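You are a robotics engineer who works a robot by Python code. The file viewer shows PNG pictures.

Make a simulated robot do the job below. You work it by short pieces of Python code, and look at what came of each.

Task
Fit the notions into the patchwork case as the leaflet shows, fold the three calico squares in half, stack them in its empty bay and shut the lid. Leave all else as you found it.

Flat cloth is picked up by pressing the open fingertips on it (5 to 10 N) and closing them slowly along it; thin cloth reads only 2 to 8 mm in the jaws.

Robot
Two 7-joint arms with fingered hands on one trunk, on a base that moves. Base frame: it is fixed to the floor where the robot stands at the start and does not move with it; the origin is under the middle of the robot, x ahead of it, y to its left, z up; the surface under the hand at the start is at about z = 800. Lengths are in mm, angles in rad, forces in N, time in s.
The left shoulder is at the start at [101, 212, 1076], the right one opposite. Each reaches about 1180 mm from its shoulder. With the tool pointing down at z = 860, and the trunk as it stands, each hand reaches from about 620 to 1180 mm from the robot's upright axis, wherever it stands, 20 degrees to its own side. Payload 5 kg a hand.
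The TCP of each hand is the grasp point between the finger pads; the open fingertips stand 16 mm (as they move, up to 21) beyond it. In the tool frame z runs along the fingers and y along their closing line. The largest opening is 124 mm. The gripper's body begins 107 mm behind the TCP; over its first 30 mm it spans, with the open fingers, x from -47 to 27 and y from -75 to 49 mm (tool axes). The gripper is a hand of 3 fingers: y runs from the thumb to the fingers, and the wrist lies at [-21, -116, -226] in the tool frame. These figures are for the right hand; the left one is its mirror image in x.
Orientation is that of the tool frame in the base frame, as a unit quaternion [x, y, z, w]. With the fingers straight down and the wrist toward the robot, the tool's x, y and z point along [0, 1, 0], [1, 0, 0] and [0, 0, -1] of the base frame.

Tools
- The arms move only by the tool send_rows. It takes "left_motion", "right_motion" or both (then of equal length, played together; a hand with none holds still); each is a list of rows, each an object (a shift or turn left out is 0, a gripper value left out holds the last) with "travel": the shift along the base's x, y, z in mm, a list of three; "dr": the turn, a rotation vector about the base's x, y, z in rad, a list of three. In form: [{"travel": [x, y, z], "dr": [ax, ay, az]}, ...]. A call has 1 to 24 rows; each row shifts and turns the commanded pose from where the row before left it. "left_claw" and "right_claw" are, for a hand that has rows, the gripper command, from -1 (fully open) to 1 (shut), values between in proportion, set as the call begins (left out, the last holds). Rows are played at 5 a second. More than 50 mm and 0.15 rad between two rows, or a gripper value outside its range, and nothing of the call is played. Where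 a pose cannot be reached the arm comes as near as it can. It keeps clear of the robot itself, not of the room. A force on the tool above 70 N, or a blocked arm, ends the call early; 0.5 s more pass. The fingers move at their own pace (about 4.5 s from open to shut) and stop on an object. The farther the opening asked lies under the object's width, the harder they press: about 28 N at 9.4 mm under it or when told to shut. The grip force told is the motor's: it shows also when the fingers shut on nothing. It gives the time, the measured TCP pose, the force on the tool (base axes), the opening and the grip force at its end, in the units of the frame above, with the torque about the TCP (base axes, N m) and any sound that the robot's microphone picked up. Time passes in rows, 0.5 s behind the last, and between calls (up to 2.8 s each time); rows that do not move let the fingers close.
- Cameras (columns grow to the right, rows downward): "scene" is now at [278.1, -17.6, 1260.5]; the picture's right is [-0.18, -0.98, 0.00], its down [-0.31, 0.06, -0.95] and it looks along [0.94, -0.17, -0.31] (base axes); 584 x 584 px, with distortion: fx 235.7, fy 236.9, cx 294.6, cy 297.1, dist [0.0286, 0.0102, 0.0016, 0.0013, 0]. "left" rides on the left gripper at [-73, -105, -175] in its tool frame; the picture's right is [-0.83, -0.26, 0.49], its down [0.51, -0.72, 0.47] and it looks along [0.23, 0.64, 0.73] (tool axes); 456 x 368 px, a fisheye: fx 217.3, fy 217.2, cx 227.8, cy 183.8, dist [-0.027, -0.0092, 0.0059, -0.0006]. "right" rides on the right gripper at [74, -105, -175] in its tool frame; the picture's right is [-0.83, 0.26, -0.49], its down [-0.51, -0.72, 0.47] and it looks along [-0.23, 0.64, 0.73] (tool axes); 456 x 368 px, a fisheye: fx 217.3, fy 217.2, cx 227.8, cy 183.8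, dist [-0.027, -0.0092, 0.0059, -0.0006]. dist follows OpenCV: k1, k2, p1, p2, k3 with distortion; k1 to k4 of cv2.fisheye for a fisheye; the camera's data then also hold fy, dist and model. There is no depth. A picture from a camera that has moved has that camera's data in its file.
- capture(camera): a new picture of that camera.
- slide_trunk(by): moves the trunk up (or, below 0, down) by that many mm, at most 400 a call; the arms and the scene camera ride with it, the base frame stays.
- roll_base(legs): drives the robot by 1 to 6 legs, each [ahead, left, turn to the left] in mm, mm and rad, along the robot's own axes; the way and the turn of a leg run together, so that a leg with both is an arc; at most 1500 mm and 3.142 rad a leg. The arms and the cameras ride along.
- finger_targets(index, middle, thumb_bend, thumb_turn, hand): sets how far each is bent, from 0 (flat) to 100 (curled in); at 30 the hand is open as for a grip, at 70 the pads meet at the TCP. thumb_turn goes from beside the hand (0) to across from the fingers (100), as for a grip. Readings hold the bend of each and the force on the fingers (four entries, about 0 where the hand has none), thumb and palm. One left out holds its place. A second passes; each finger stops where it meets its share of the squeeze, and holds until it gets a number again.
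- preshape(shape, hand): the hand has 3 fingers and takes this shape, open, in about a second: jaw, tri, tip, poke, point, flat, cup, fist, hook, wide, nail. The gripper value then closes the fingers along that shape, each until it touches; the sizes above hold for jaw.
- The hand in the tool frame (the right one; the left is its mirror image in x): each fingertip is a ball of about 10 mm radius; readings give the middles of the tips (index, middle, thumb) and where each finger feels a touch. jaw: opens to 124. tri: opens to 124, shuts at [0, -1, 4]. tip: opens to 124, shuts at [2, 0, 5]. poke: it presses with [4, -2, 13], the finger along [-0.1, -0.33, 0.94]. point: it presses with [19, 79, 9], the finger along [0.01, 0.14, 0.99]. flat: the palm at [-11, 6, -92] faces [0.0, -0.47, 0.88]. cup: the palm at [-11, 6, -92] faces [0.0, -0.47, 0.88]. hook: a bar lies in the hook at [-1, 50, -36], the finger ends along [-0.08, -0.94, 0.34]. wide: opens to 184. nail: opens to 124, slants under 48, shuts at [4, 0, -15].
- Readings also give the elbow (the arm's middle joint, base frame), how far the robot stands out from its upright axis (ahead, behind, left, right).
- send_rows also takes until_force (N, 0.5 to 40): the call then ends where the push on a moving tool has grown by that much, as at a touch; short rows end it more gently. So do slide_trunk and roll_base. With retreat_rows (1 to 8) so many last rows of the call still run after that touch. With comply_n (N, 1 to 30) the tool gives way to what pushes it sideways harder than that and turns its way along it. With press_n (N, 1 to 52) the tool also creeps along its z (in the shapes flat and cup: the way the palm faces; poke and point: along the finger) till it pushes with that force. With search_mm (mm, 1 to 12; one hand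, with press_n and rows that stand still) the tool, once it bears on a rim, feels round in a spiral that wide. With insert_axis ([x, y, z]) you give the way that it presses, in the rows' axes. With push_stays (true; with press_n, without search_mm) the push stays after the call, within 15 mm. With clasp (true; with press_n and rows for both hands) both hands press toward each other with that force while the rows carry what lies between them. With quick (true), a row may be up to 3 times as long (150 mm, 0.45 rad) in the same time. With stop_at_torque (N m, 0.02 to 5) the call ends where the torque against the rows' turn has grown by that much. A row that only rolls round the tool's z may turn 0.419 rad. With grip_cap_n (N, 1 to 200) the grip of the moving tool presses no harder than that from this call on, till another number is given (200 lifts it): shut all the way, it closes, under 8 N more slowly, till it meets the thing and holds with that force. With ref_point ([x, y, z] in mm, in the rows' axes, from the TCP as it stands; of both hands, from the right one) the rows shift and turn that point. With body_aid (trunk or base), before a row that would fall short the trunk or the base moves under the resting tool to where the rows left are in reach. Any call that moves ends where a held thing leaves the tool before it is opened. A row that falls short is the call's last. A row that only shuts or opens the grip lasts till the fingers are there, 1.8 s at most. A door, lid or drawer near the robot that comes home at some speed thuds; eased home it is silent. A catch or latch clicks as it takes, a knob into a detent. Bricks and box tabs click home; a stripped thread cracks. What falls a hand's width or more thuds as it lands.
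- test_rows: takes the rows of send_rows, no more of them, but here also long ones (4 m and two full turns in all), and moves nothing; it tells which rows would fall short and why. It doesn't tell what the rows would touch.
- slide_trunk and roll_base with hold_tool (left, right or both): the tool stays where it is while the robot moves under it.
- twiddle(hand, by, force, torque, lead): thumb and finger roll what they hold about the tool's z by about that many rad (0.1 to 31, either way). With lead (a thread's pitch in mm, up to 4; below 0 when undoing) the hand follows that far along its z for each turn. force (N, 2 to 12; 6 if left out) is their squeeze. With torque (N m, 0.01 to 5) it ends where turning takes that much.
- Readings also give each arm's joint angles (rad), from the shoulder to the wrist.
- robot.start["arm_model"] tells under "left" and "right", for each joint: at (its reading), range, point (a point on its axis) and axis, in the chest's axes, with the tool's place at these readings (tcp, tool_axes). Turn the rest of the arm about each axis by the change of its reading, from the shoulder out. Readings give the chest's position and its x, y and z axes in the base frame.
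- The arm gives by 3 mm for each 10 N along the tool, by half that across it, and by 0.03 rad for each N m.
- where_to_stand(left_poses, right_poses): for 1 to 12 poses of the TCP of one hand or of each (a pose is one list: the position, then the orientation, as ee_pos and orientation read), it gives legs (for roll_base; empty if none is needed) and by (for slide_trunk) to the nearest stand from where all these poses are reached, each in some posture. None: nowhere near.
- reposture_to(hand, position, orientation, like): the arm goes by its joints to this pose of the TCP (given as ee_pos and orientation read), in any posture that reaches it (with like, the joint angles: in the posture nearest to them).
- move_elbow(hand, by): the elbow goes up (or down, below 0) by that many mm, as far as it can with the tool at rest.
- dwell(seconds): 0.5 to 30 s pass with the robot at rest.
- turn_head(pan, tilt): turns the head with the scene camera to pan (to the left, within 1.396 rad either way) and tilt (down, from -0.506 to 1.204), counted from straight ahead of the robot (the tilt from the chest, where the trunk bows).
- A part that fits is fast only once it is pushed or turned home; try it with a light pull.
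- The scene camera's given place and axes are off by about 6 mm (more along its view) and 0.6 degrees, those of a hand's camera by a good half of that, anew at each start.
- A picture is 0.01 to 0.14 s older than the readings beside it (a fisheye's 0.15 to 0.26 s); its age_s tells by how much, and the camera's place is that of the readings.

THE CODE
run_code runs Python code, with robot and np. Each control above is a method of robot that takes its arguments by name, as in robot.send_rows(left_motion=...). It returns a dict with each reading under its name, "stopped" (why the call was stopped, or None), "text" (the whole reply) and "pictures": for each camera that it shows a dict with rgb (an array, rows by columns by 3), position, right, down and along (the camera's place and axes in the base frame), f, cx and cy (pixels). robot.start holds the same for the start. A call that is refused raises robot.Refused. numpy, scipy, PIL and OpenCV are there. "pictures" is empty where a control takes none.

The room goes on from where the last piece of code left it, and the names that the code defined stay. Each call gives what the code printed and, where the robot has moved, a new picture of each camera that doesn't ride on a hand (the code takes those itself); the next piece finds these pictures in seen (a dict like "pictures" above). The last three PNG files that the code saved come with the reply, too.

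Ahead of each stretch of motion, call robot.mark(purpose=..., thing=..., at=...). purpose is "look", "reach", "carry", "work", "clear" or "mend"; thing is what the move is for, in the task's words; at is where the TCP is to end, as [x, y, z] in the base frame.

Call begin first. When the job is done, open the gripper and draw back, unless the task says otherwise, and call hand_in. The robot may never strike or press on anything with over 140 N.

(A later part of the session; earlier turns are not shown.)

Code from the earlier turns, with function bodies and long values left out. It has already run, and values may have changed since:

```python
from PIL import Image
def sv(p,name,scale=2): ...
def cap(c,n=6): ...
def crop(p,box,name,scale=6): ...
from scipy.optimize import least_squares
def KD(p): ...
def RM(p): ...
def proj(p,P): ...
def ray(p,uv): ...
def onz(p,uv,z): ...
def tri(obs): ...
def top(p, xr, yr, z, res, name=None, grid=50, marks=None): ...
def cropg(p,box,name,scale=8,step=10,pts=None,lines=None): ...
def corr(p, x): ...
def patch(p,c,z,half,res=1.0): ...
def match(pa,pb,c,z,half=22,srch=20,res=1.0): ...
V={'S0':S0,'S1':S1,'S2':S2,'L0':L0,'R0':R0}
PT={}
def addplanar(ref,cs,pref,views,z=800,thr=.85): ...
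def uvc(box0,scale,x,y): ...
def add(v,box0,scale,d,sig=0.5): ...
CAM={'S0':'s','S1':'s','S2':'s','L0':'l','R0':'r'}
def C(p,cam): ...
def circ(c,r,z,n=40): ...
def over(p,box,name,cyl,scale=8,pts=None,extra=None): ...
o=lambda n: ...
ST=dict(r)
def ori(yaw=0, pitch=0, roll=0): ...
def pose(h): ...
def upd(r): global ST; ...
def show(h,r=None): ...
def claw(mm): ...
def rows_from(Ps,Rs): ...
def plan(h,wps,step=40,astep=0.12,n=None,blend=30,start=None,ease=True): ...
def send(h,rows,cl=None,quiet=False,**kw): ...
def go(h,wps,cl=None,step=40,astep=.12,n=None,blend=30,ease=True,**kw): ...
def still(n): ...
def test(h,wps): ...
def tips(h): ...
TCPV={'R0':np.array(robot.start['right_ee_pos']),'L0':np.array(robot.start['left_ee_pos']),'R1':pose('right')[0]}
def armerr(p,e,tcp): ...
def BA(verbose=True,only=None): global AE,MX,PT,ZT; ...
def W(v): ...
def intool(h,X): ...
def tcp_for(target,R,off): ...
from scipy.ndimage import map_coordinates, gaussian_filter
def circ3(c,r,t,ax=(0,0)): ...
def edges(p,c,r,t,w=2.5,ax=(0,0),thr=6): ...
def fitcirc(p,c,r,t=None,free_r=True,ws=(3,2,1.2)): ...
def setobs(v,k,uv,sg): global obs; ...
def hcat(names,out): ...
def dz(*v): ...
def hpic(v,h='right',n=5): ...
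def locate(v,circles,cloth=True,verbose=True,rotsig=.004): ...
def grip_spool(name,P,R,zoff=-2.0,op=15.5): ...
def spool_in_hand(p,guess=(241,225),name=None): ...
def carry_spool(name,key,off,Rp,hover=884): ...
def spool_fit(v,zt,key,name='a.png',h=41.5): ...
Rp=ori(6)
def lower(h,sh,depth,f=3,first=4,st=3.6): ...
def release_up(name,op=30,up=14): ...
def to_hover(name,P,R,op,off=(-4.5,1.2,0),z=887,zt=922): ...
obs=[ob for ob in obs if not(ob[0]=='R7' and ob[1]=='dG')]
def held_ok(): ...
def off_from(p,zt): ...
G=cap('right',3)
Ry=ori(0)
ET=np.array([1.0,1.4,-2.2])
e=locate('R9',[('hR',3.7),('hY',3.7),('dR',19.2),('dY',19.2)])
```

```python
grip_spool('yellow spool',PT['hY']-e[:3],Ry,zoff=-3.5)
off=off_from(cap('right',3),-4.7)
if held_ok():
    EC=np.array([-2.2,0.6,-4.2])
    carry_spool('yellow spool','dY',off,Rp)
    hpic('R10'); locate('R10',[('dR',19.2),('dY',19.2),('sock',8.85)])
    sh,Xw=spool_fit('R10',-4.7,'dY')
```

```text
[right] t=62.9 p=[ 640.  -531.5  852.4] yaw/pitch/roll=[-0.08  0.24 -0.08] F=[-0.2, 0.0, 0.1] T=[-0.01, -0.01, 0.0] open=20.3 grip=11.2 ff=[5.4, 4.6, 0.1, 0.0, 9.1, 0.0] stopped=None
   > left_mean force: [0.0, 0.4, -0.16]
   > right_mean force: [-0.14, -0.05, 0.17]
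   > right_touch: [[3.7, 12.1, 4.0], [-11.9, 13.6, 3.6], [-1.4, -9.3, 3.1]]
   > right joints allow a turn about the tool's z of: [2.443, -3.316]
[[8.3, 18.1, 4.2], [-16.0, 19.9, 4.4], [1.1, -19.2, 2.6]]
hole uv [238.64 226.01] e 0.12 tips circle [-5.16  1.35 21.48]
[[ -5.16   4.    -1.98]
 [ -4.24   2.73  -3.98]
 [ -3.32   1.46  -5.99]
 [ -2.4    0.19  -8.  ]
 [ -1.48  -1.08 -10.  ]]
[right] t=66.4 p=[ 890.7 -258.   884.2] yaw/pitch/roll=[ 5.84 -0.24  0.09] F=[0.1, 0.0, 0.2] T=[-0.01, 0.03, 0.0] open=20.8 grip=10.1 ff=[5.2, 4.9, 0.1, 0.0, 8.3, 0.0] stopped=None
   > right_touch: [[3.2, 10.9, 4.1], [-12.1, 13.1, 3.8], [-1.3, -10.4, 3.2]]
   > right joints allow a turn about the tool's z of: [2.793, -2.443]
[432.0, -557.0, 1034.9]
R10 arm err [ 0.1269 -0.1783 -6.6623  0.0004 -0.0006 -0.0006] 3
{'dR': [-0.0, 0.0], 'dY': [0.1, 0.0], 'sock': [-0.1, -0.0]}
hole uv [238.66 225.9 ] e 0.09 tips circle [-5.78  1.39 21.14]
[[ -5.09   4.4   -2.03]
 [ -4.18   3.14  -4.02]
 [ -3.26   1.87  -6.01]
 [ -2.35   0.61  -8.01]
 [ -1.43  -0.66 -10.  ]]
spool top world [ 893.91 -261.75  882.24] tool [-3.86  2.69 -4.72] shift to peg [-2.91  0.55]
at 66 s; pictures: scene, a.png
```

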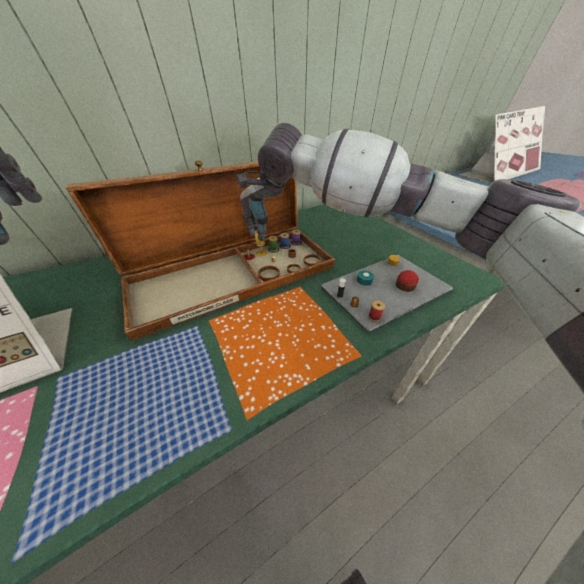

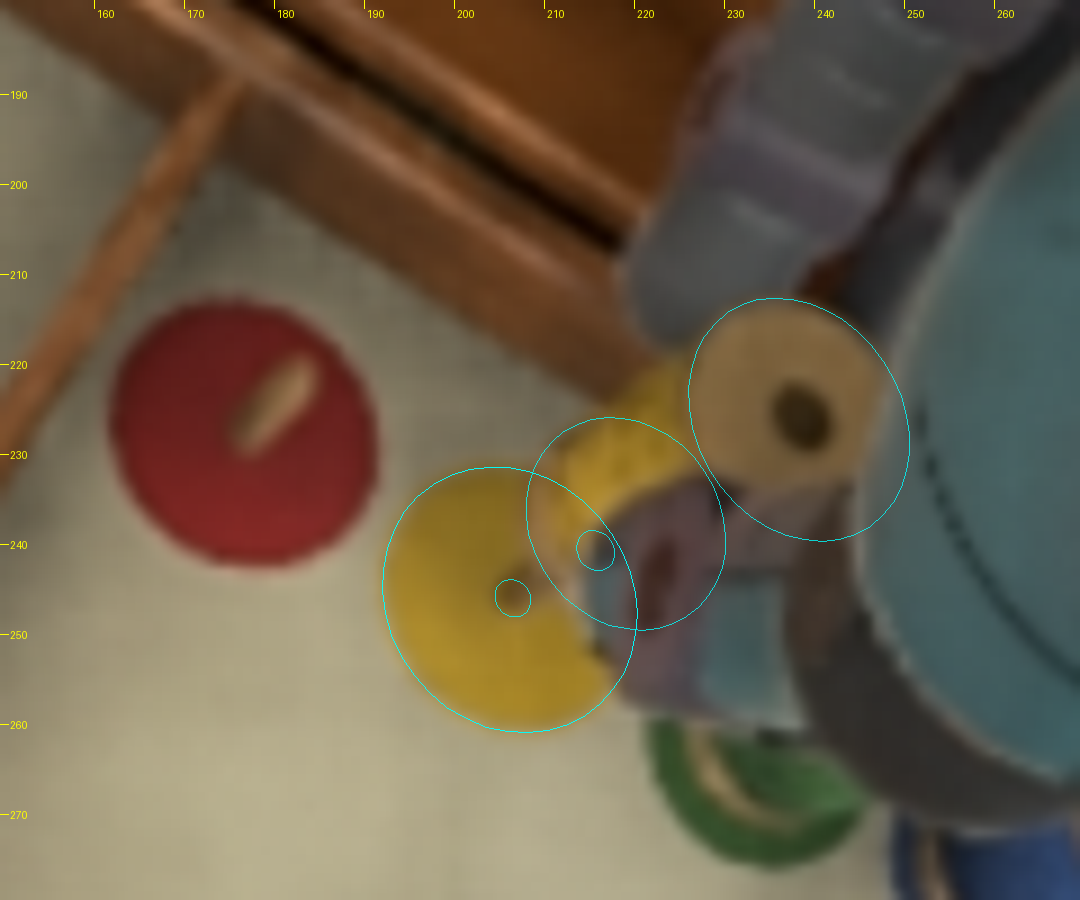

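```python
r=lower('right',np.array([-1.8,0.3]),38,f=4)
G=cap('right',3); cropg(G,(170,180,270,280),'a.png',6)
for y in(-20,-30,-40):
    print(y); t=test('right',[((890,-258,922),Rp),((505,-385,922),ori(y)),((500,-383,850),ori(y))])
```

```text
[right] t=69.5 p=[ 888.4 -257.7  851. ] yaw/pitch/roll=[ 5.84 -0.24  0.09] F=[0.0, 0.1, 0.2] T=[-0.02, 0.01, 0.0] open=20.0 grip=12.0 ff=[5.2, 6.4, 0.0, 0.1, 9.6, 0.1] stopped=stopped in row 12 (right hand): the force on the tool changed by as much as was asked; the commanded pose now lies on the row's line, as far along as the tool got
   > right_touch: [[5.0, 11.0, 4.2], [-11.3, 13.8, 4.1], [-1.9, -10.6, 2.5]]
   > right joints allow a turn about the tool's z of: [2.793, -3.142]
   > stopped in row 12 (right hand): the force on the tool changed by as much as was asked; the commanded pose now lies on the row's line, as far along as the tool got
-20
right hand would fall short: row 2, 3 (row 2: joint 4 at its end (1 is at the shoulder); short by 28.0 mm and 0.035 rad; the last pose is in reach with the trunk moved by 150.0 mm; with body_aid the robot looks for a place from which the rows are in reach)
right fingertips at the last pose, as now bent (base frame): [[520.0, -381.0, 846.0], [514.0, -404.0, 846.0], [483.0, -377.0, 847.0]]
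-30
right hand would fall short: row 2, 3 (row 2: joint 4 at its end (1 is at the shoulder); short by 33.0 mm and 0.052 rad; the last pose is in reach with the trunk moved by 150.0 mm; with body_aid the robot looks for a place from which the rows are in reach)
right fingertips at the last pose, as now bent (base frame): [[520.0, -384.0, 846.0], [510.0, -406.0, 846.0], [484.0, -374.0, 847.0]]
-40
right hand would fall short: row 2, 3 (row 2: joint 4 at its end (1 is at the shoulder); short by 32.0 mm and 0.07 rad; the last pose is in reach with the trunk moved by 150.0 mm; with body_aid the robot looks for a place from which the rows are in reach)
right fingertips at the last pose, as now bent (base frame): [[519.0, -387.0, 846.0], [506.0, -408.0, 846.0], [486.0, -371.0, 847.0]]
at 69 s; pictures: scene, a.png
```

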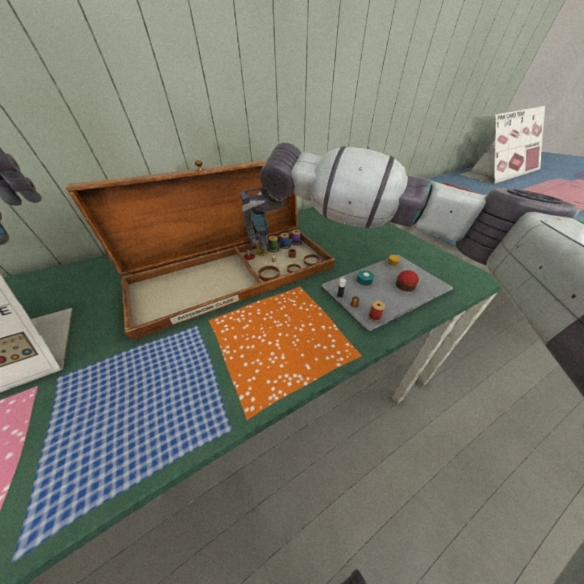

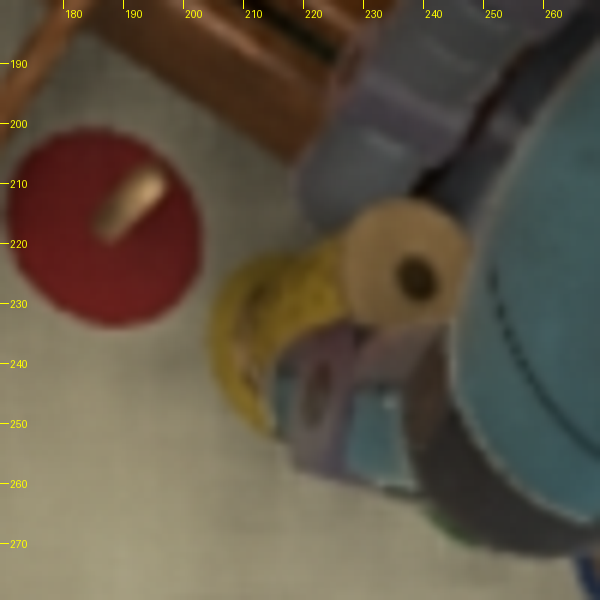

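```python
for y in(20,30,45):
    print(y); t=test('right',[((886,-258,922),Rp),((520,-380,922),ori(y)),((498,-384,887),ori(y)),((498,-384,850),ori(y)),((498,-384,920),ori(y)),((886,-215,922),Rp),((886,-215,850),Rp)])
```

```text
20
every row is in reach
right fingertips at the last pose, as now bent (base frame): [[903.0, -205.0, 846.0], [908.0, -228.0, 846.0], [868.0, -217.0, 847.0]]
30
every row is in reach
right fingertips at the last pose, as now bent (base frame): [[903.0, -205.0, 846.0], [908.0, -228.0, 846.0], [868.0, -217.0, 847.0]]
45
every row is in reach
right fingertips at the last pose, as now bent (base frame): [[903.0, -205.0, 846.0], [908.0, -228.0, 846.0], [868.0, -217.0, 847.0]]
at 69 s; pictures: scene
```

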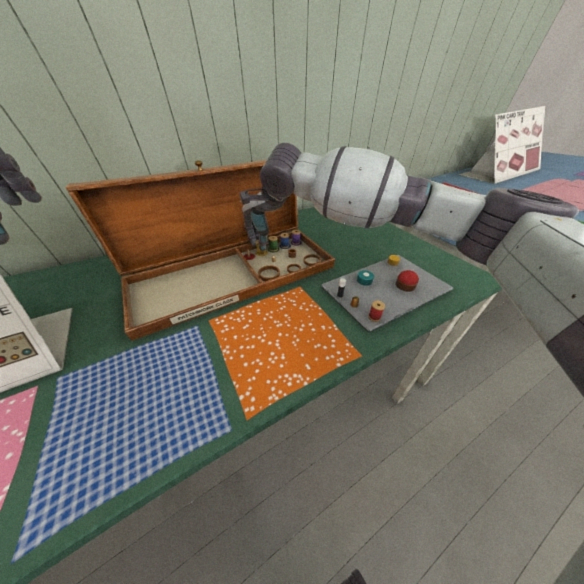

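```python
release_up('yellow spool')
Rr=ori(45)
ET=np.array([1.0,1.4,-2.5])
to_hover('red spool',PT['hR']-ET,Rr,42,z=888)
print(ST['right_elbow'],ST['right_joint angles'])
hpic('R11'); e=locate('R11',[('hR',3.7)])
over(W('R11'),(60,20,340,300),'a.png',[(PT[k][0],PT[k][1],14,810,852) for k in('hR',)]+[(PT[k][0],PT[k][1],14,809,850.5) for k in('dP','dB','dG','dY')],4,pts=tips('right')+e[:3])
print(PT['hR']-e[:3])
```

```text
[right] t=74.9 p=[ 496.  -384.5  888.6] yaw/pitch/roll=[44.72  0.45 -0.18] F=[-0.1, -0.2, 0.1] T=[0.03, 0.0, 0.01] open=43.4 grip=0.0 ff=[0.0, 0.0, 0.0, 0.0, 0.1, 0.0] stopped=None
   > right joints allow a turn about the tool's z of: [0.524, -3.142]
[34.1, -686.0, 1104.0] [1.944, 1.796, -1.232, 2.344, 1.827, -0.949, -0.274]
R11 arm err [ 1.3027  0.5138 -1.3404  0.0006 -0.0014 -0.0039] 34
{'hR': [-0.1, -0.1]}
[ 499.71 -386.5   853.22]
at 75 s; pictures: scene, a.png
```

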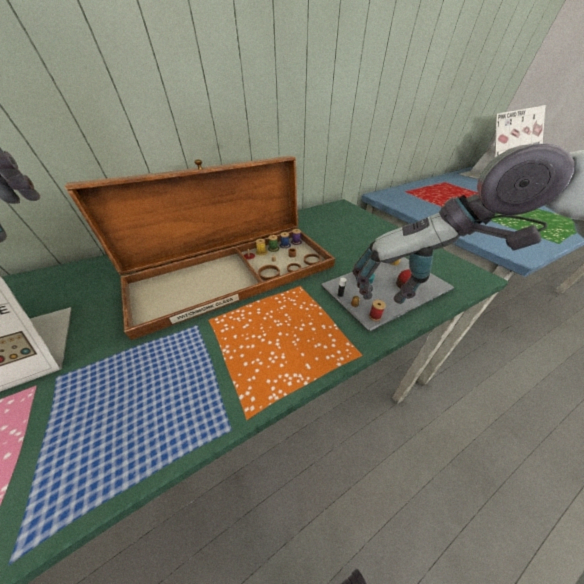

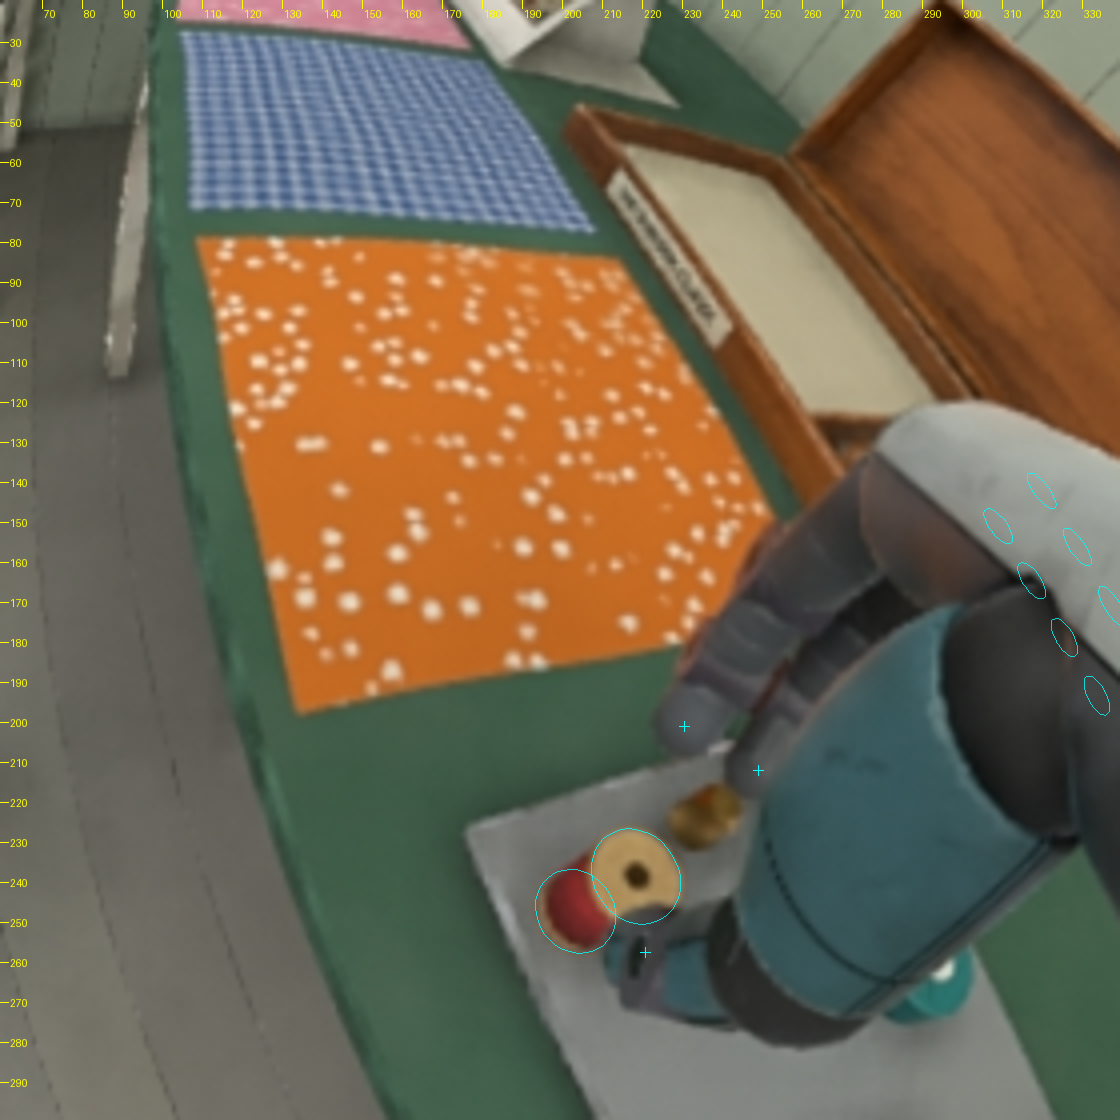

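```python
grip_spool('red spool',PT['hR']-e[:3],Rr,zoff=-2.3)
off=off_from(cap('right',3),-4.7)
if held_ok():
    EC=np.array([-1.5,0.2,-4.7]); Rp=ori(1)
    carry_spool('red spool','dR',off,Rp)
    hpic('R12'); locate('R12',[('dR',19.2),('sock',8.85)])
    sh,Xw=spool_fit('R12',-4.7,'dR')
    print(proj(W('R12'),PT['dR']))
    cropg(V['R12'],(40,100,300,368),'b.png',4)
```

```text
[right] t=78.3 p=[ 496.3 -384.9  850.9] yaw/pitch/roll=[45.23 -0.3   0.12] F=[-0.1, 0.1, 0.1] T=[0.0, 0.01, 0.01] open=18.7 grip=9.1 ff=[4.8, 5.1, 0.1, 0.1, 7.9, 0.0] stopped=None
   > left_mean force: [-0.04, -0.15, -0.02]
   > right_mean force: [0.07, -0.01, 0.07]
   > right_touch: [[4.4, 11.3, 3.8], [-11.8, 13.3, 5.0], [-1.1, -11.3, 4.1]]
   > right joints allow a turn about the tool's z of: [0.524, -3.142]
[[8.1, 16.6, 4.1], [-15.3, 18.8, 5.7], [0.0, -20.0, 3.3]]
hole uv [238.46 226.36] e 0.11 tips circle [-5.23  0.35 21.02]
[[ -5.73   4.15  -2.03]
 [ -4.82   2.89  -4.03]
 [ -3.9    1.63  -6.02]
 [ -2.99   0.37  -8.01]
 [ -2.08  -0.9  -10.  ]]
[right] t=82.0 p=[ 889.2 -213.   883.8] yaw/pitch/roll=[ 1.3  -0.24  0.08] F=[-0.2, 0.1, -0.2] T=[-0.01, -0.05, -0.01] open=18.5 grip=8.7 ff=[4.3, 5.1, 0.0, 0.1, 7.4, 0.0] stopped=None
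   > right_touch: [[4.1, 11.6, 4.1], [-10.9, 12.9, 4.7], [-1.8, -11.5, 2.2]]
   > right joints allow a turn about the tool's z of: [2.618, -3.142]
[453.9, -534.0, 1031.9]
R12 arm err [-0.815  -0.079  -5.4243 -0.0001  0.0003  0.0014] 2
{'dR': [-0.0, 0.1], 'sock': [0.0, -0.1]}
hole uv [238.5  226.98] e 0.18 tips circle [-4.64  0.62 21.14]
[[-5.46  3.15 -2.02]
 [-4.55  1.89 -4.01]
 [-3.63  0.64 -6.01]
 [-2.71 -0.62 -8.  ]
 [-1.8  -1.88 -9.99]]
spool top world [ 889.96 -217.27  883.08] tool [-4.23  1.45 -4.71] shift to peg [ 0.16 -0.46]
[207.55 245.47]
at 82 s; pictures: scene, a.png, b.png
```

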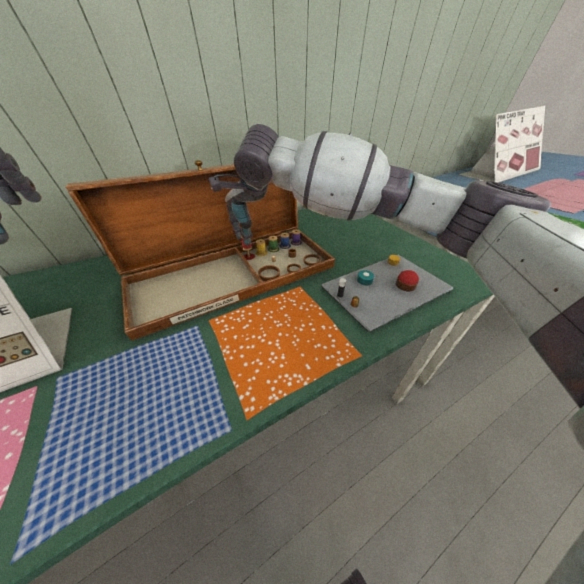

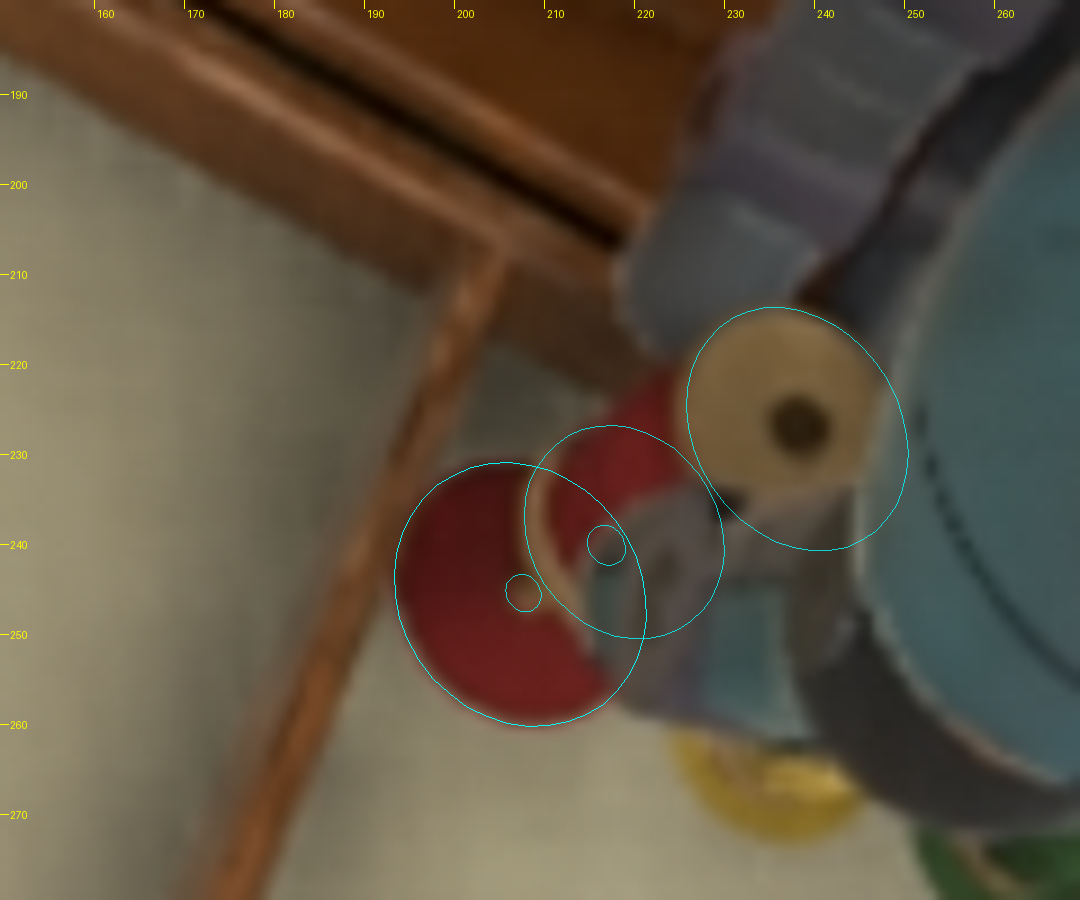

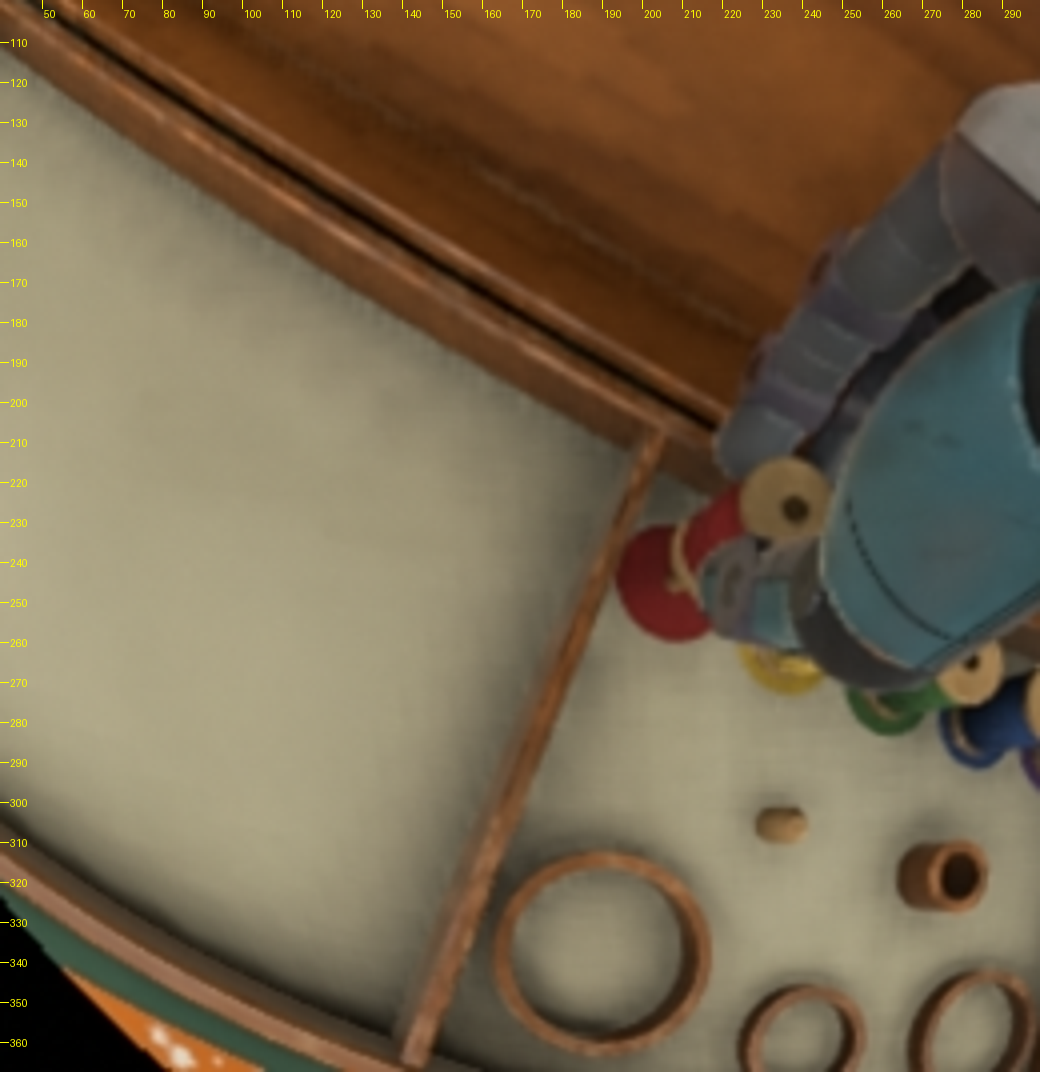

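```python
r=lower('right',np.array([0.3,-0.4]),38,f=4)
BA(only=('dR','dY','dG','dB','dP','sock','ncap','wax','tape'))
def tiles(views,P,half,out,scale=10,cyl=None,pts=None):
    names=[]
    for i,v in enumerate(views):
        q=W(v); u=np.round(proj(q,np.array(P,float))).astype(int)
        box=(u[0]-half,u[1]-half,u[0]+half,u[1]+half)
        over(q,box,f'/tmp/t{i}.png',cyl or [],scale,pts=pts); names.append(f'/tmp/t{i}.png')
    hcat(names,out)
tiles(['R1','R5','R7','R9'],(556.5,-371,820),18,'a.png',10,cyl=[(556.5,-371,9,810,832)])
tiles(['R3','R8','R12','R9'],(826,-277,816),18,'b.png',10,cyl=[(826,-277,5.5,809,824)])
tiles(['R1','R5','R7','R9'],(600.8,-360.5,836),26,'c.png',7,cyl=[(600.8,-360.5,7,810,861.5)])
```

```text
[right] t=85.0 p=[ 889.4 -213.2  851.3] yaw/pitch/roll=[1.3  0.   0.16] F=[0.0, 0.1, 0.3] T=[-0.01, -0.03, 0.01] open=18.5 grip=9.3 ff=[4.4, 5.0, 0.0, 0.1, 7.3, 0.0] stopped=stopped in row 12 (right hand): the force on the tool changed by as much as was asked; the commanded pose now lies on the row's line, as far along as the tool got
   > right_touch: [[4.1, 10.5, 4.1], [-12.1, 13.8, 5.4], [-0.9, -11.4, 3.1]]
   > right joints allow a turn about the tool's z of: [2.618, -3.142]
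   > stopped in row 12 (right hand): the force on the tool changed by as much as was asked; the commanded pose now lies on the row's line, as far along as the tool got
{'s': array([-0.9975, -2.6852, -2.6995,  0.0053,  0.0003, -0.0012]), 'l': array([-0.0802, -0.6883,  0.4774, -0.002 ,  0.0002,  0.0007]), 'r': array([ 0.2055,  2.2105,  5.869 ,  0.0018, -0.007 ,  0.0001])} 799.130126272704 0.35553135075841746
{'L0': array([ 0.7394, -0.1975,  0.1118,  0.0009,  0.0024,  0.0005]), 'R0': array([ 0.8115,  0.3875, -1.9701,  0.0031,  0.0039,  0.0026]), 'R1': array([ 0.3035,  0.1484,  1.4837,  0.0021, -0.002 ,  0.0004]), 'R3': array([-0.7903, -0.2482, -2.7133, -0.0002, -0.0006, -0.0013]), 'R5': array([1.6164, 1.1951, 0.546 , 0.0008, 0.0006, 0.0022]), 'R6': array([-1.3723,  0.7287, -2.4587, -0.0009,  0.0004,  0.0002]), 'R7': array([-0.3829,  0.0035, -1.4207,  0.0002, -0.0001, -0.0004]), 'R8': array([-3.9314, -0.1932, -0.0527, -0.0002,  0.0006,  0.0009]), 'R9': array([ 1.2427,  0.5025, -1.9527, -0.0005, -0.0006,  0.0016]), 'R10': array([-0.2082,  0.2194, -3.2179,  0.0005, -0.0006, -0.0009]), 'R11': array([ 0.5602, -1.2421,  0.0289,  0.0006, -0.001 , -0.0039]), 'R12': array([-1.1304,  0.9454, -1.7892, -0.0001,  0.0005,  0.0012])}
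dB [ 895.2 -349.1  808.1] [('R3', [0.0, -0.0]), ('R0', [-0.1, -0.0]), ('R1', [0.0, -0.0]), ('S2', [-0.1, 0.1]), ('S0', [0.1, -0.0]), ('L0', [0.0, 0.1]), ('S3', [-0.1, 0.0]), ('R5', [0.0, -0.0]), ('R6', [0.1, 0.0])]
dG [ 894.4 -305.5  807.6] [('R3', [-0.0, -0.0]), ('R0', [-0.1, 0.1]), ('R1', [0.0, 0.0]), ('S2', [0.0, -0.1]), ('S0', [-0.1, -0.1]), ('L0', [0.0, 0.1]), ('S3', [0.0, -0.0]), ('R5', [0.1, 0.0]), ('R6', [0.0, 0.0]), ('R8', [0.0, -0.0])]
dP [ 896.5 -392.9  807.9] [('R3', [-0.0, -0.0]), ('R0', [0.2, 0.1]), ('R1', [0.0, -0.0]), ('S2', [-0.1, 0.0]), ('S0', [0.2, -0.0]), ('L0', [0.0, 0.0]), ('S3', [-0.2, 0.0])]
dR [ 892.4 -218.3  807.4] [('R3', [0.1, 0.0]), ('R0', [-0.2, -0.1]), ('R1', [-0.0, 0.0]), ('S2', [0.0, -0.1]), ('S0', [0.0, -0.0]), ('L0', [0.0, 0.1]), ('S3', [0.0, 0.0]), ('R5', [-0.0, -0.0]), ('R6', [-0.0, 0.0]), ('R7', [0.1, -0.0]), ('R8', [-0.0, -0.0]), ('R9', [-0.0, -0.0]), ('R10', [0.0, 0.0]), ('R12', [-0.0, 0.1])]
dY [ 893.2 -262.   807.7] [('R3', [0.0, 0.0]), ('R0', [-0.1, -0.0]), ('R1', [0.2, -0.0]), ('S2', [-0.2, -0.1]), ('S0', [0.0, 0.0]), ('L0', [-0.0, 0.0]), ('S3', [-0.1, -0.1]), ('R5', [-0.0, -0.0]), ('R6', [-0.1, 0.0]), ('R7', [0.0, 0.0]), ('R8', [-0.1, 0.1]), ('R9', [0.0, 0.0]), ('R10', [0.0, -0.0])]
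ncap [ 602.2 -361.8  860.3] [('S2', [-0.1, 0.0]), ('R0', [0.7, -0.3]), ('S0', [0.0, 0.1]), ('R1', [-0.3, 0.1])]
sock [ 830.9 -342.5  825.4] [('S2', [0.1, 0.2]), ('R0', [0.7, -0.4]), ('S0', [0.3, 0.1]), ('L0', [0.5, -0.2]), ('R1', [0.3, -0.1]), ('R3', [-0.1, 0.1]), ('R6', [-0.0, -0.1]), ('R8', [0.0, 0.0]), ('R10', [-0.1, -0.0]), ('R12', [0.0, -0.0])]
tape [ 619.9 -459.2  831.4] [('S2', [0.2, 0.1]), ('S0', [-0.1, -0.2]), ('R1', [-0.1, 0.1])]
wax [ 645.3 -591.4  827.7] [('S2', [0.3, 0.1]), ('R0', [0.4, -0.8]), ('S0', [0.0, 0.1]), ('R1', [-0.2, -0.0])]
at 85 s; pictures: scene, t2.png, t3.png, c.png
```

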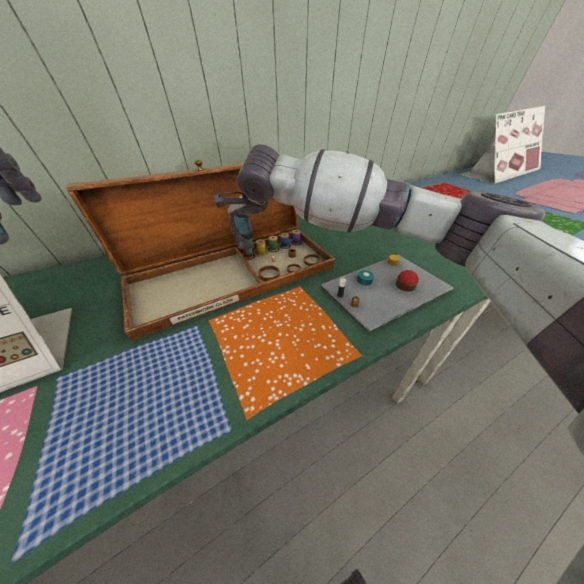

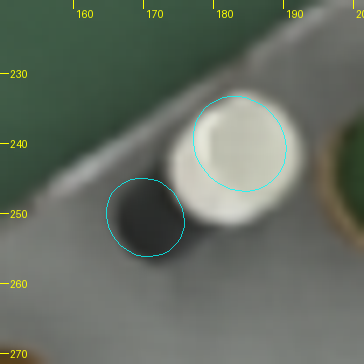

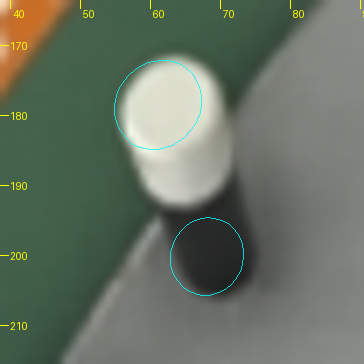

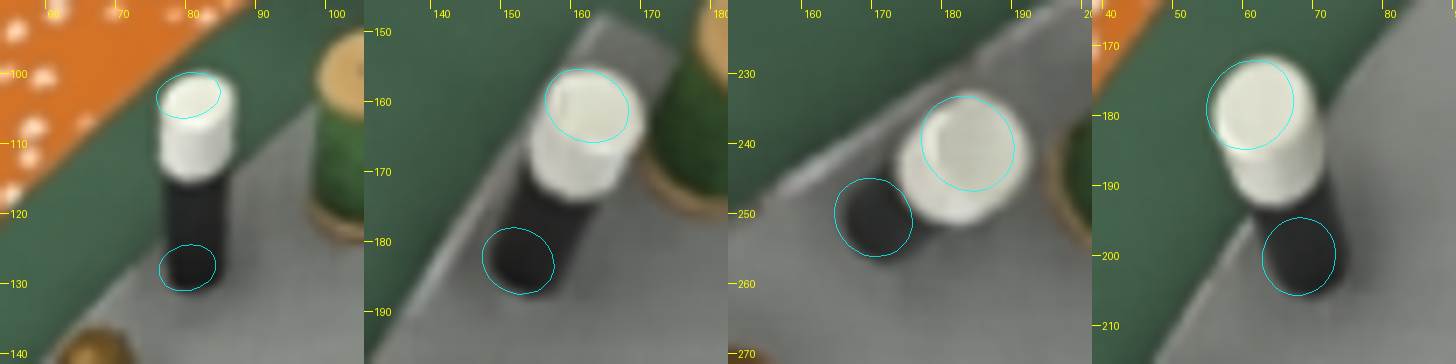

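```python
import io
def tiles(views,P,half,out,scale=10,cyl=None,pts=None,extra=None):
    I=[]
    for i,v in enumerate(views):
        q=W(v) if isinstance(v,str) else v; u=np.round(proj(q,np.array(P,float))).astype(int)
        box=(u[0]-half,u[1]-half,u[0]+half,u[1]+half)
        over(q,box,'/tmp/t.bmp',cyl or [],scale,pts=pts,extra=extra); I.append(Image.open('/tmp/t.bmp').copy())
    o=Image.new('RGB',(sum(i.width for i in I),max(i.height for i in I))); x=0
    for i in I: o.paste(i,(x,0)); x+=i.width
    o.save(out)
tiles(['R1','R5','R7','R9'],(557.5,-372,820),18,'a.png',10,cyl=[(557.5,-372.5,9,809,831)])
tiles(['R3','R8','R12','R9'],(829,-279,816),18,'b.png',10,cyl=[(829,-279,5.5,807.5,822)])
tiles(['R3','R6','R12','R9'],(831,-342.5,816),24,'c.png',7,cyl=[(830.9,-342.5,12.5,807.5,825.4),(830.9,-342.5,8.9,825.4,825.4)])
```

```text
at 85 s; pictures: a.png, b.png, c.png
```

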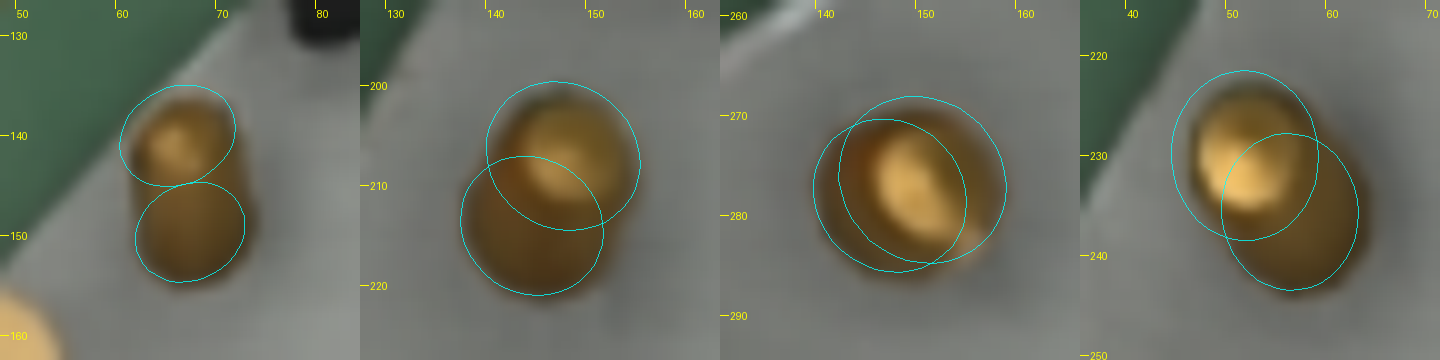

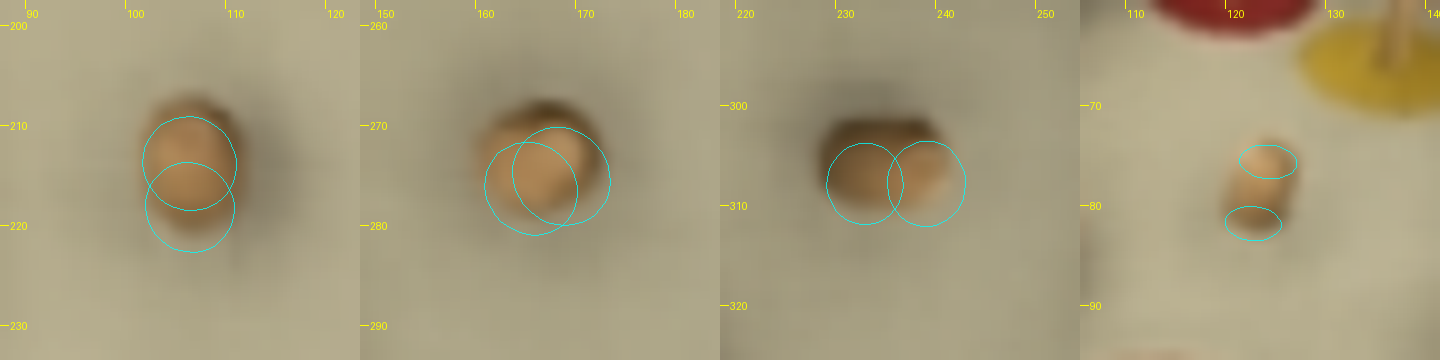

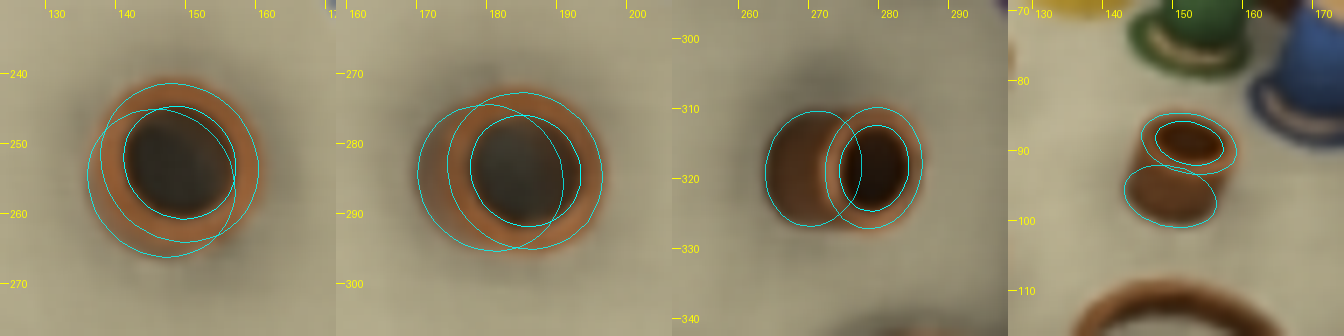

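```python
PT['thim']=np.array([557.7,-373.0,831]); PT['post']=np.array([831.3,-278.6,807.6])
Rt=ori(75)
t=test('right',[((885,-213,922),Rp),((575,-368,922),Rt),((555,-372,870),Rt),((555,-372,826),Rt),((555,-372,900),Rt),((828,-280,900),Rt),((828,-280,826),Rt)])
if 'every row' in t['text']:
    release_up('red spool')
    to_hover('thimble',PT['thim']-[0.5,0,-1],Rt,36,off=(-4.2,1.8,0),z=872,zt=915)
    print(ST['right_elbow'],ST['right_joint angles'])
    hpic('R13'); e=locate('R13',[])
    over(W('R13'),(100,60,380,340),'a.png',[(557.7,-373,9.7,809,809),(557.7,-373,7,831,831),(602.2,-362,8,809,860)],4,pts=tips('right')+e[:3])
```

```text
every row is in reach
right fingertips at the last pose, as now bent (base frame): [[824.0, -263.0, 822.0], [849.0, -267.0, 821.0], [823.0, -300.0, 823.0]]
[right] t=90.5 p=[ 552.7 -374.3  871.8] yaw/pitch/roll=[74.94 -0.2  -0.26] F=[0.0, 0.1, -0.1] T=[-0.02, 0.01, 0.01] open=33.0 grip=0.0 ff=[0.1, 0.0, 0.1, 0.0, 0.0, 0.0] stopped=None
   > right joints allow a turn about the tool's z of: [2.269, -2.618]
[147.0, -689.0, 1072.9] [1.784, 1.548, -1.087, 2.096, 2.053, -1.166, -0.845]
R13 arm err [ 1.4874 -0.8156  4.011   0.0004 -0.0006 -0.0043] 27
{}
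at 90 s; pictures: scene, a.png
```

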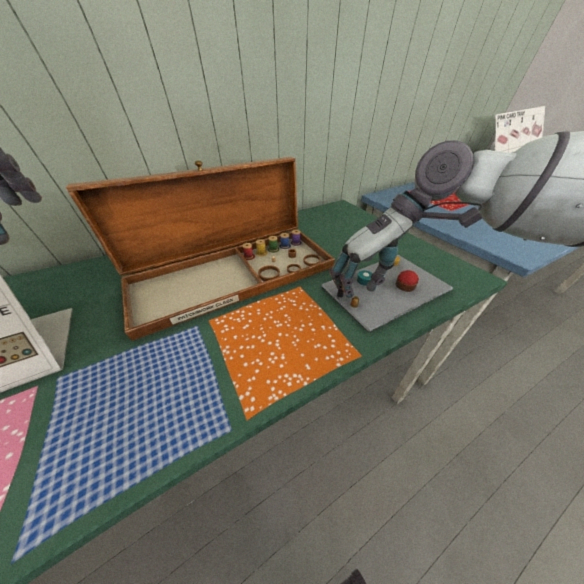

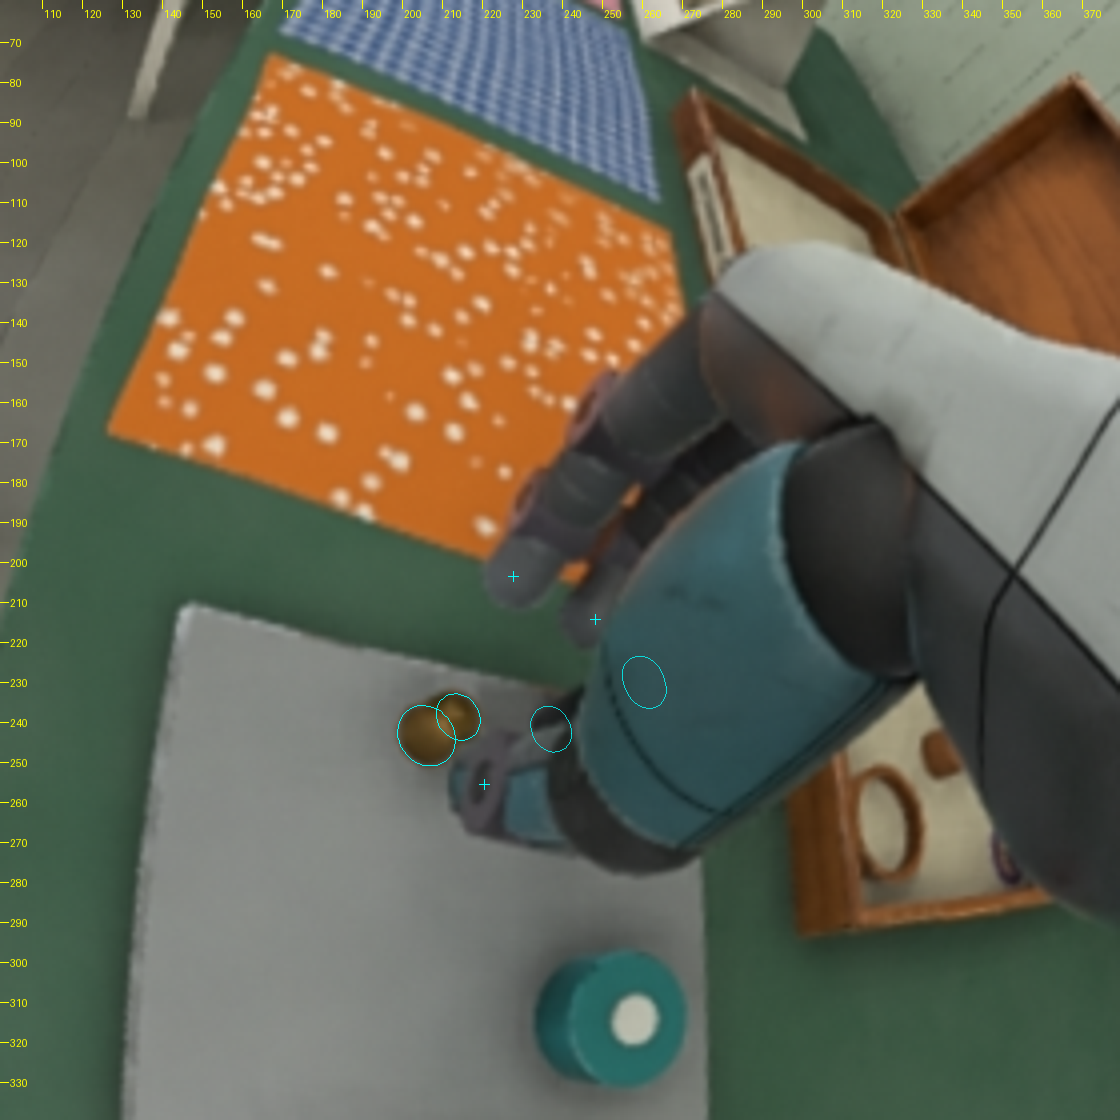

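```python
def locate(v,circles,cloth=True,verbose=True,rotsig=.004,prior=np.zeros(3),psig=3):
    global obs
    q=C(V[v],CAM[v]); F=[]
    obs=[ob for ob in obs if ob[0]!=v]
    for k,rad in circles:
        c=PT[k].copy()
        if rad<4:
            uv=proj(q,c); g=gaussian_filter(q['rgb'].astype(float).mean(-1),1.2); u0,v0=int(round(uv[0])),int(round(uv[1]))
            w=g[v0-4:v0+5,u0-4:u0+5]; i,j=np.unravel_index(w.argmin(),w.shape); c=onz(q,(u0-4+j,v0-4+i),c[2])
            c,rr,e,n=fitcirc(q,c,rad,ws=(1.5,1))
        else: c,rr,e,n=fitcirc(q,c,rad,free_r=False,ws=(3.5,2.2,1.2))
        if e<.3 and n>30: F.append((k,proj(q,c),.25))
    if cloth:
        for n in PT:
            if n.startswith('c_or'):
                m=match(W('S2'),q,PT[n],PT[n][2],half=18,srch=10)
                if m and m[0]>.9: F.append((n,m[1],.6))
    X=np.array([PT[f[0]] for f in F]); U=np.array([f[1] for f in F]); sg=np.array([f[2] for f in F])[:,None]
    pa=np.array([psig]*3+[rotsig]*3); e0=np.r_[prior,0,0,0]
    s=least_squares(lambda e:np.concatenate([((proj(armerr(q,e,TCPV[v]),X)-U)/sg).ravel(),(e-e0)/pa]),e0,loss='soft_l1',x_scale=pa)
    AE[v]=s.x
    for f in F: setobs(v,*f)
    if verbose:
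        with np.printoptions(precision=4): print(v,'arm err',s.x,len(F))
        print({f[0]:np.round(proj(W(v),PT[f[0]])-f[1],1).tolist() for f in F if not f[0].startswith('c_')})
    return s.x
for v in('R1','R7','R9'):
    c,rr,e_,n=fitcirc(W(v),PT['tape'],7.5); print(v,c,rr,e_); setobs(v,'tape',proj(W(v),c),.25)
PT['tape']=tri([(W(ob[0]),ob[2]) for ob in obs if ob[1]=='tape' and ob[0][0]=='R'])[0]; print(PT['tape'])
for v,cs in(('R5',[('hR',3.7),('hG',3.7),('hB',3.7),('dR',19.2),('dY',19.2),('dG',19.2),('dB',19.2)]),('R7',[('hR',3.7),('hG',3.7),('dR',19.2),('dY',19.2),('tape',7.5)]),('R11',[('hR',3.7)])): locate(v,cs)
e=locate('R13',[('tape',7.5)])
c=fitcirc(W('R13'),[557.7,-373,809.5],9.7,t=np.linspace(2.2,5.2,30),free_r=False); print(c)
tiles(['R13','R5','R7','R9'],(557.5,-372,820),18,'a.png',10,cyl=[(557.7,-373,9.7,809,809),(557.7,-373,7,830,830)])
```

```text
R1 [ 619.74 -459.32  831.45] 8.087342453993395 0.09570262270733465
R7 [ 620.09 -459.85  831.45] 8.022963355497309 0.1017557604397243
R9 [ 619.92 -459.41  831.45] 8.141132411964499 0.09912084453226357
[ 619.67 -459.48  831.93]
R5 arm err [1.689  1.1625 0.4332 0.001  0.0005 0.0022] 30
{'hR': [0.0, 0.1], 'hG': [-0.0, -0.0], 'hB': [-0.0, -0.0], 'dR': [-0.0, -0.0], 'dY': [-0.0, -0.0], 'dG': [0.0, 0.1], 'dB': [-0.0, -0.0]}
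R7 arm err [-0.3379 -0.0377 -1.488   0.0003 -0.0003 -0.0005] 36
{'hR': [-0.0, -0.1], 'hG': [-0.1, 0.0], 'dR': [0.0, -0.1], 'dY': [0.0, 0.0]}
R11 arm err [ 0.5453 -1.2803  0.086   0.0004 -0.0012 -0.0041] 34
{'hR': [-0.1, -0.1]}
R13 arm err [ 2.1823 -1.1852  3.1376  0.0033 -0.0014 -0.005 ] 28
{'tape': [-0.0, -0.1]}
(array([ 557.9, -373.4,  809.5]), 9.7, np.float64(0.09402440950081552), 30)
at 90 s; pictures: a.png
```

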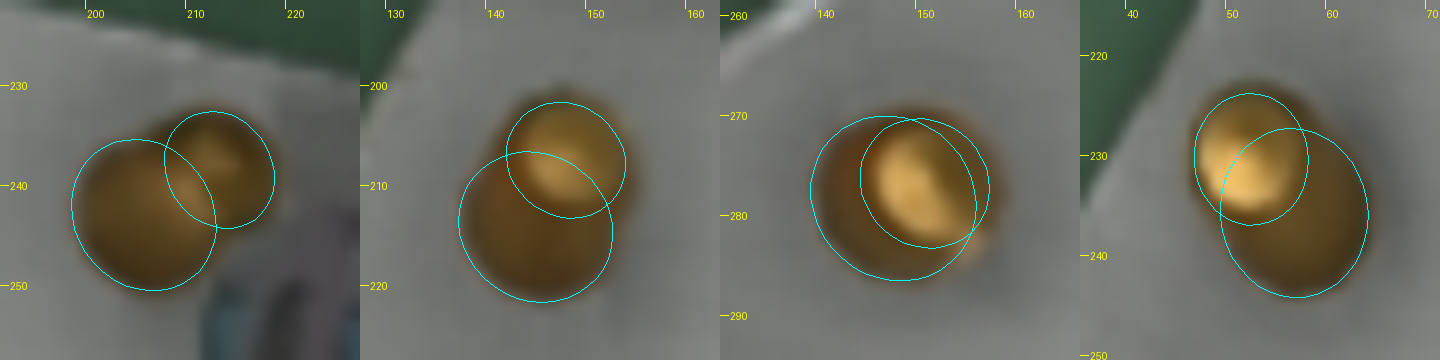

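```python
P=np.array([557.8,-373.2,0])-e[:3]; T=tcp_for(P,Rt,np.array([-4.0,1.8,0])); T[2]=824
robot.mark(purpose="reach", thing="thimble", at=T.tolist())
go('right',[([T[0],T[1],852],Rt),([T[0],T[1],834],Rt)],step=16,blend=8,quiet=True)
p0=pose('right')[0]
r=send('right',[{'travel':((T-p0)/3).tolist(),'dr':[0,0,0]}]*3,until_force=3)
if not r['stopped']:
    send('right',still(6),cl=claw(5),grip_cap_n=12)
    ft=np.array(ST['right_fingertips']); print(ft, least_squares(lambda x:np.linalg.norm(ft[:,:2]-x[:2],axis=1)-x[2],[-4,1,17]).x)
G=cap('right',4); cropg(G,(190,190,270,270),'a.png',8)
S=cap('scene',4); cropg(S,(325,265,395,325),'b.png',10)
```

```text
[right] t=92.8 p=[ 551.2 -372.7  829.7] yaw/pitch/roll=[74.94 -0.14  0.21] F=[0.2, -0.2, 0.4] T=[0.01, 0.0, 0.01] open=33.3 grip=0.1 ff=[0.0, 0.0, 0.0, 0.0, 0.4, 0.1] stopped=stopped in row 3 (right hand): the force on the tool changed by as much as was asked; the commanded pose now lies on the row's line, as far along as the tool got
   > right_touch: [-, -, [4.7, -33.2, 16.7]]
   > right joints allow a turn about the tool's z of: [3.142, -2.618]
   > stopped in row 3 (right hand): the force on the tool changed by as much as was asked; the commanded pose now lies on the row's line, as far along as the tool got
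at 93 s; pictures: scene, a.png, b.png
```

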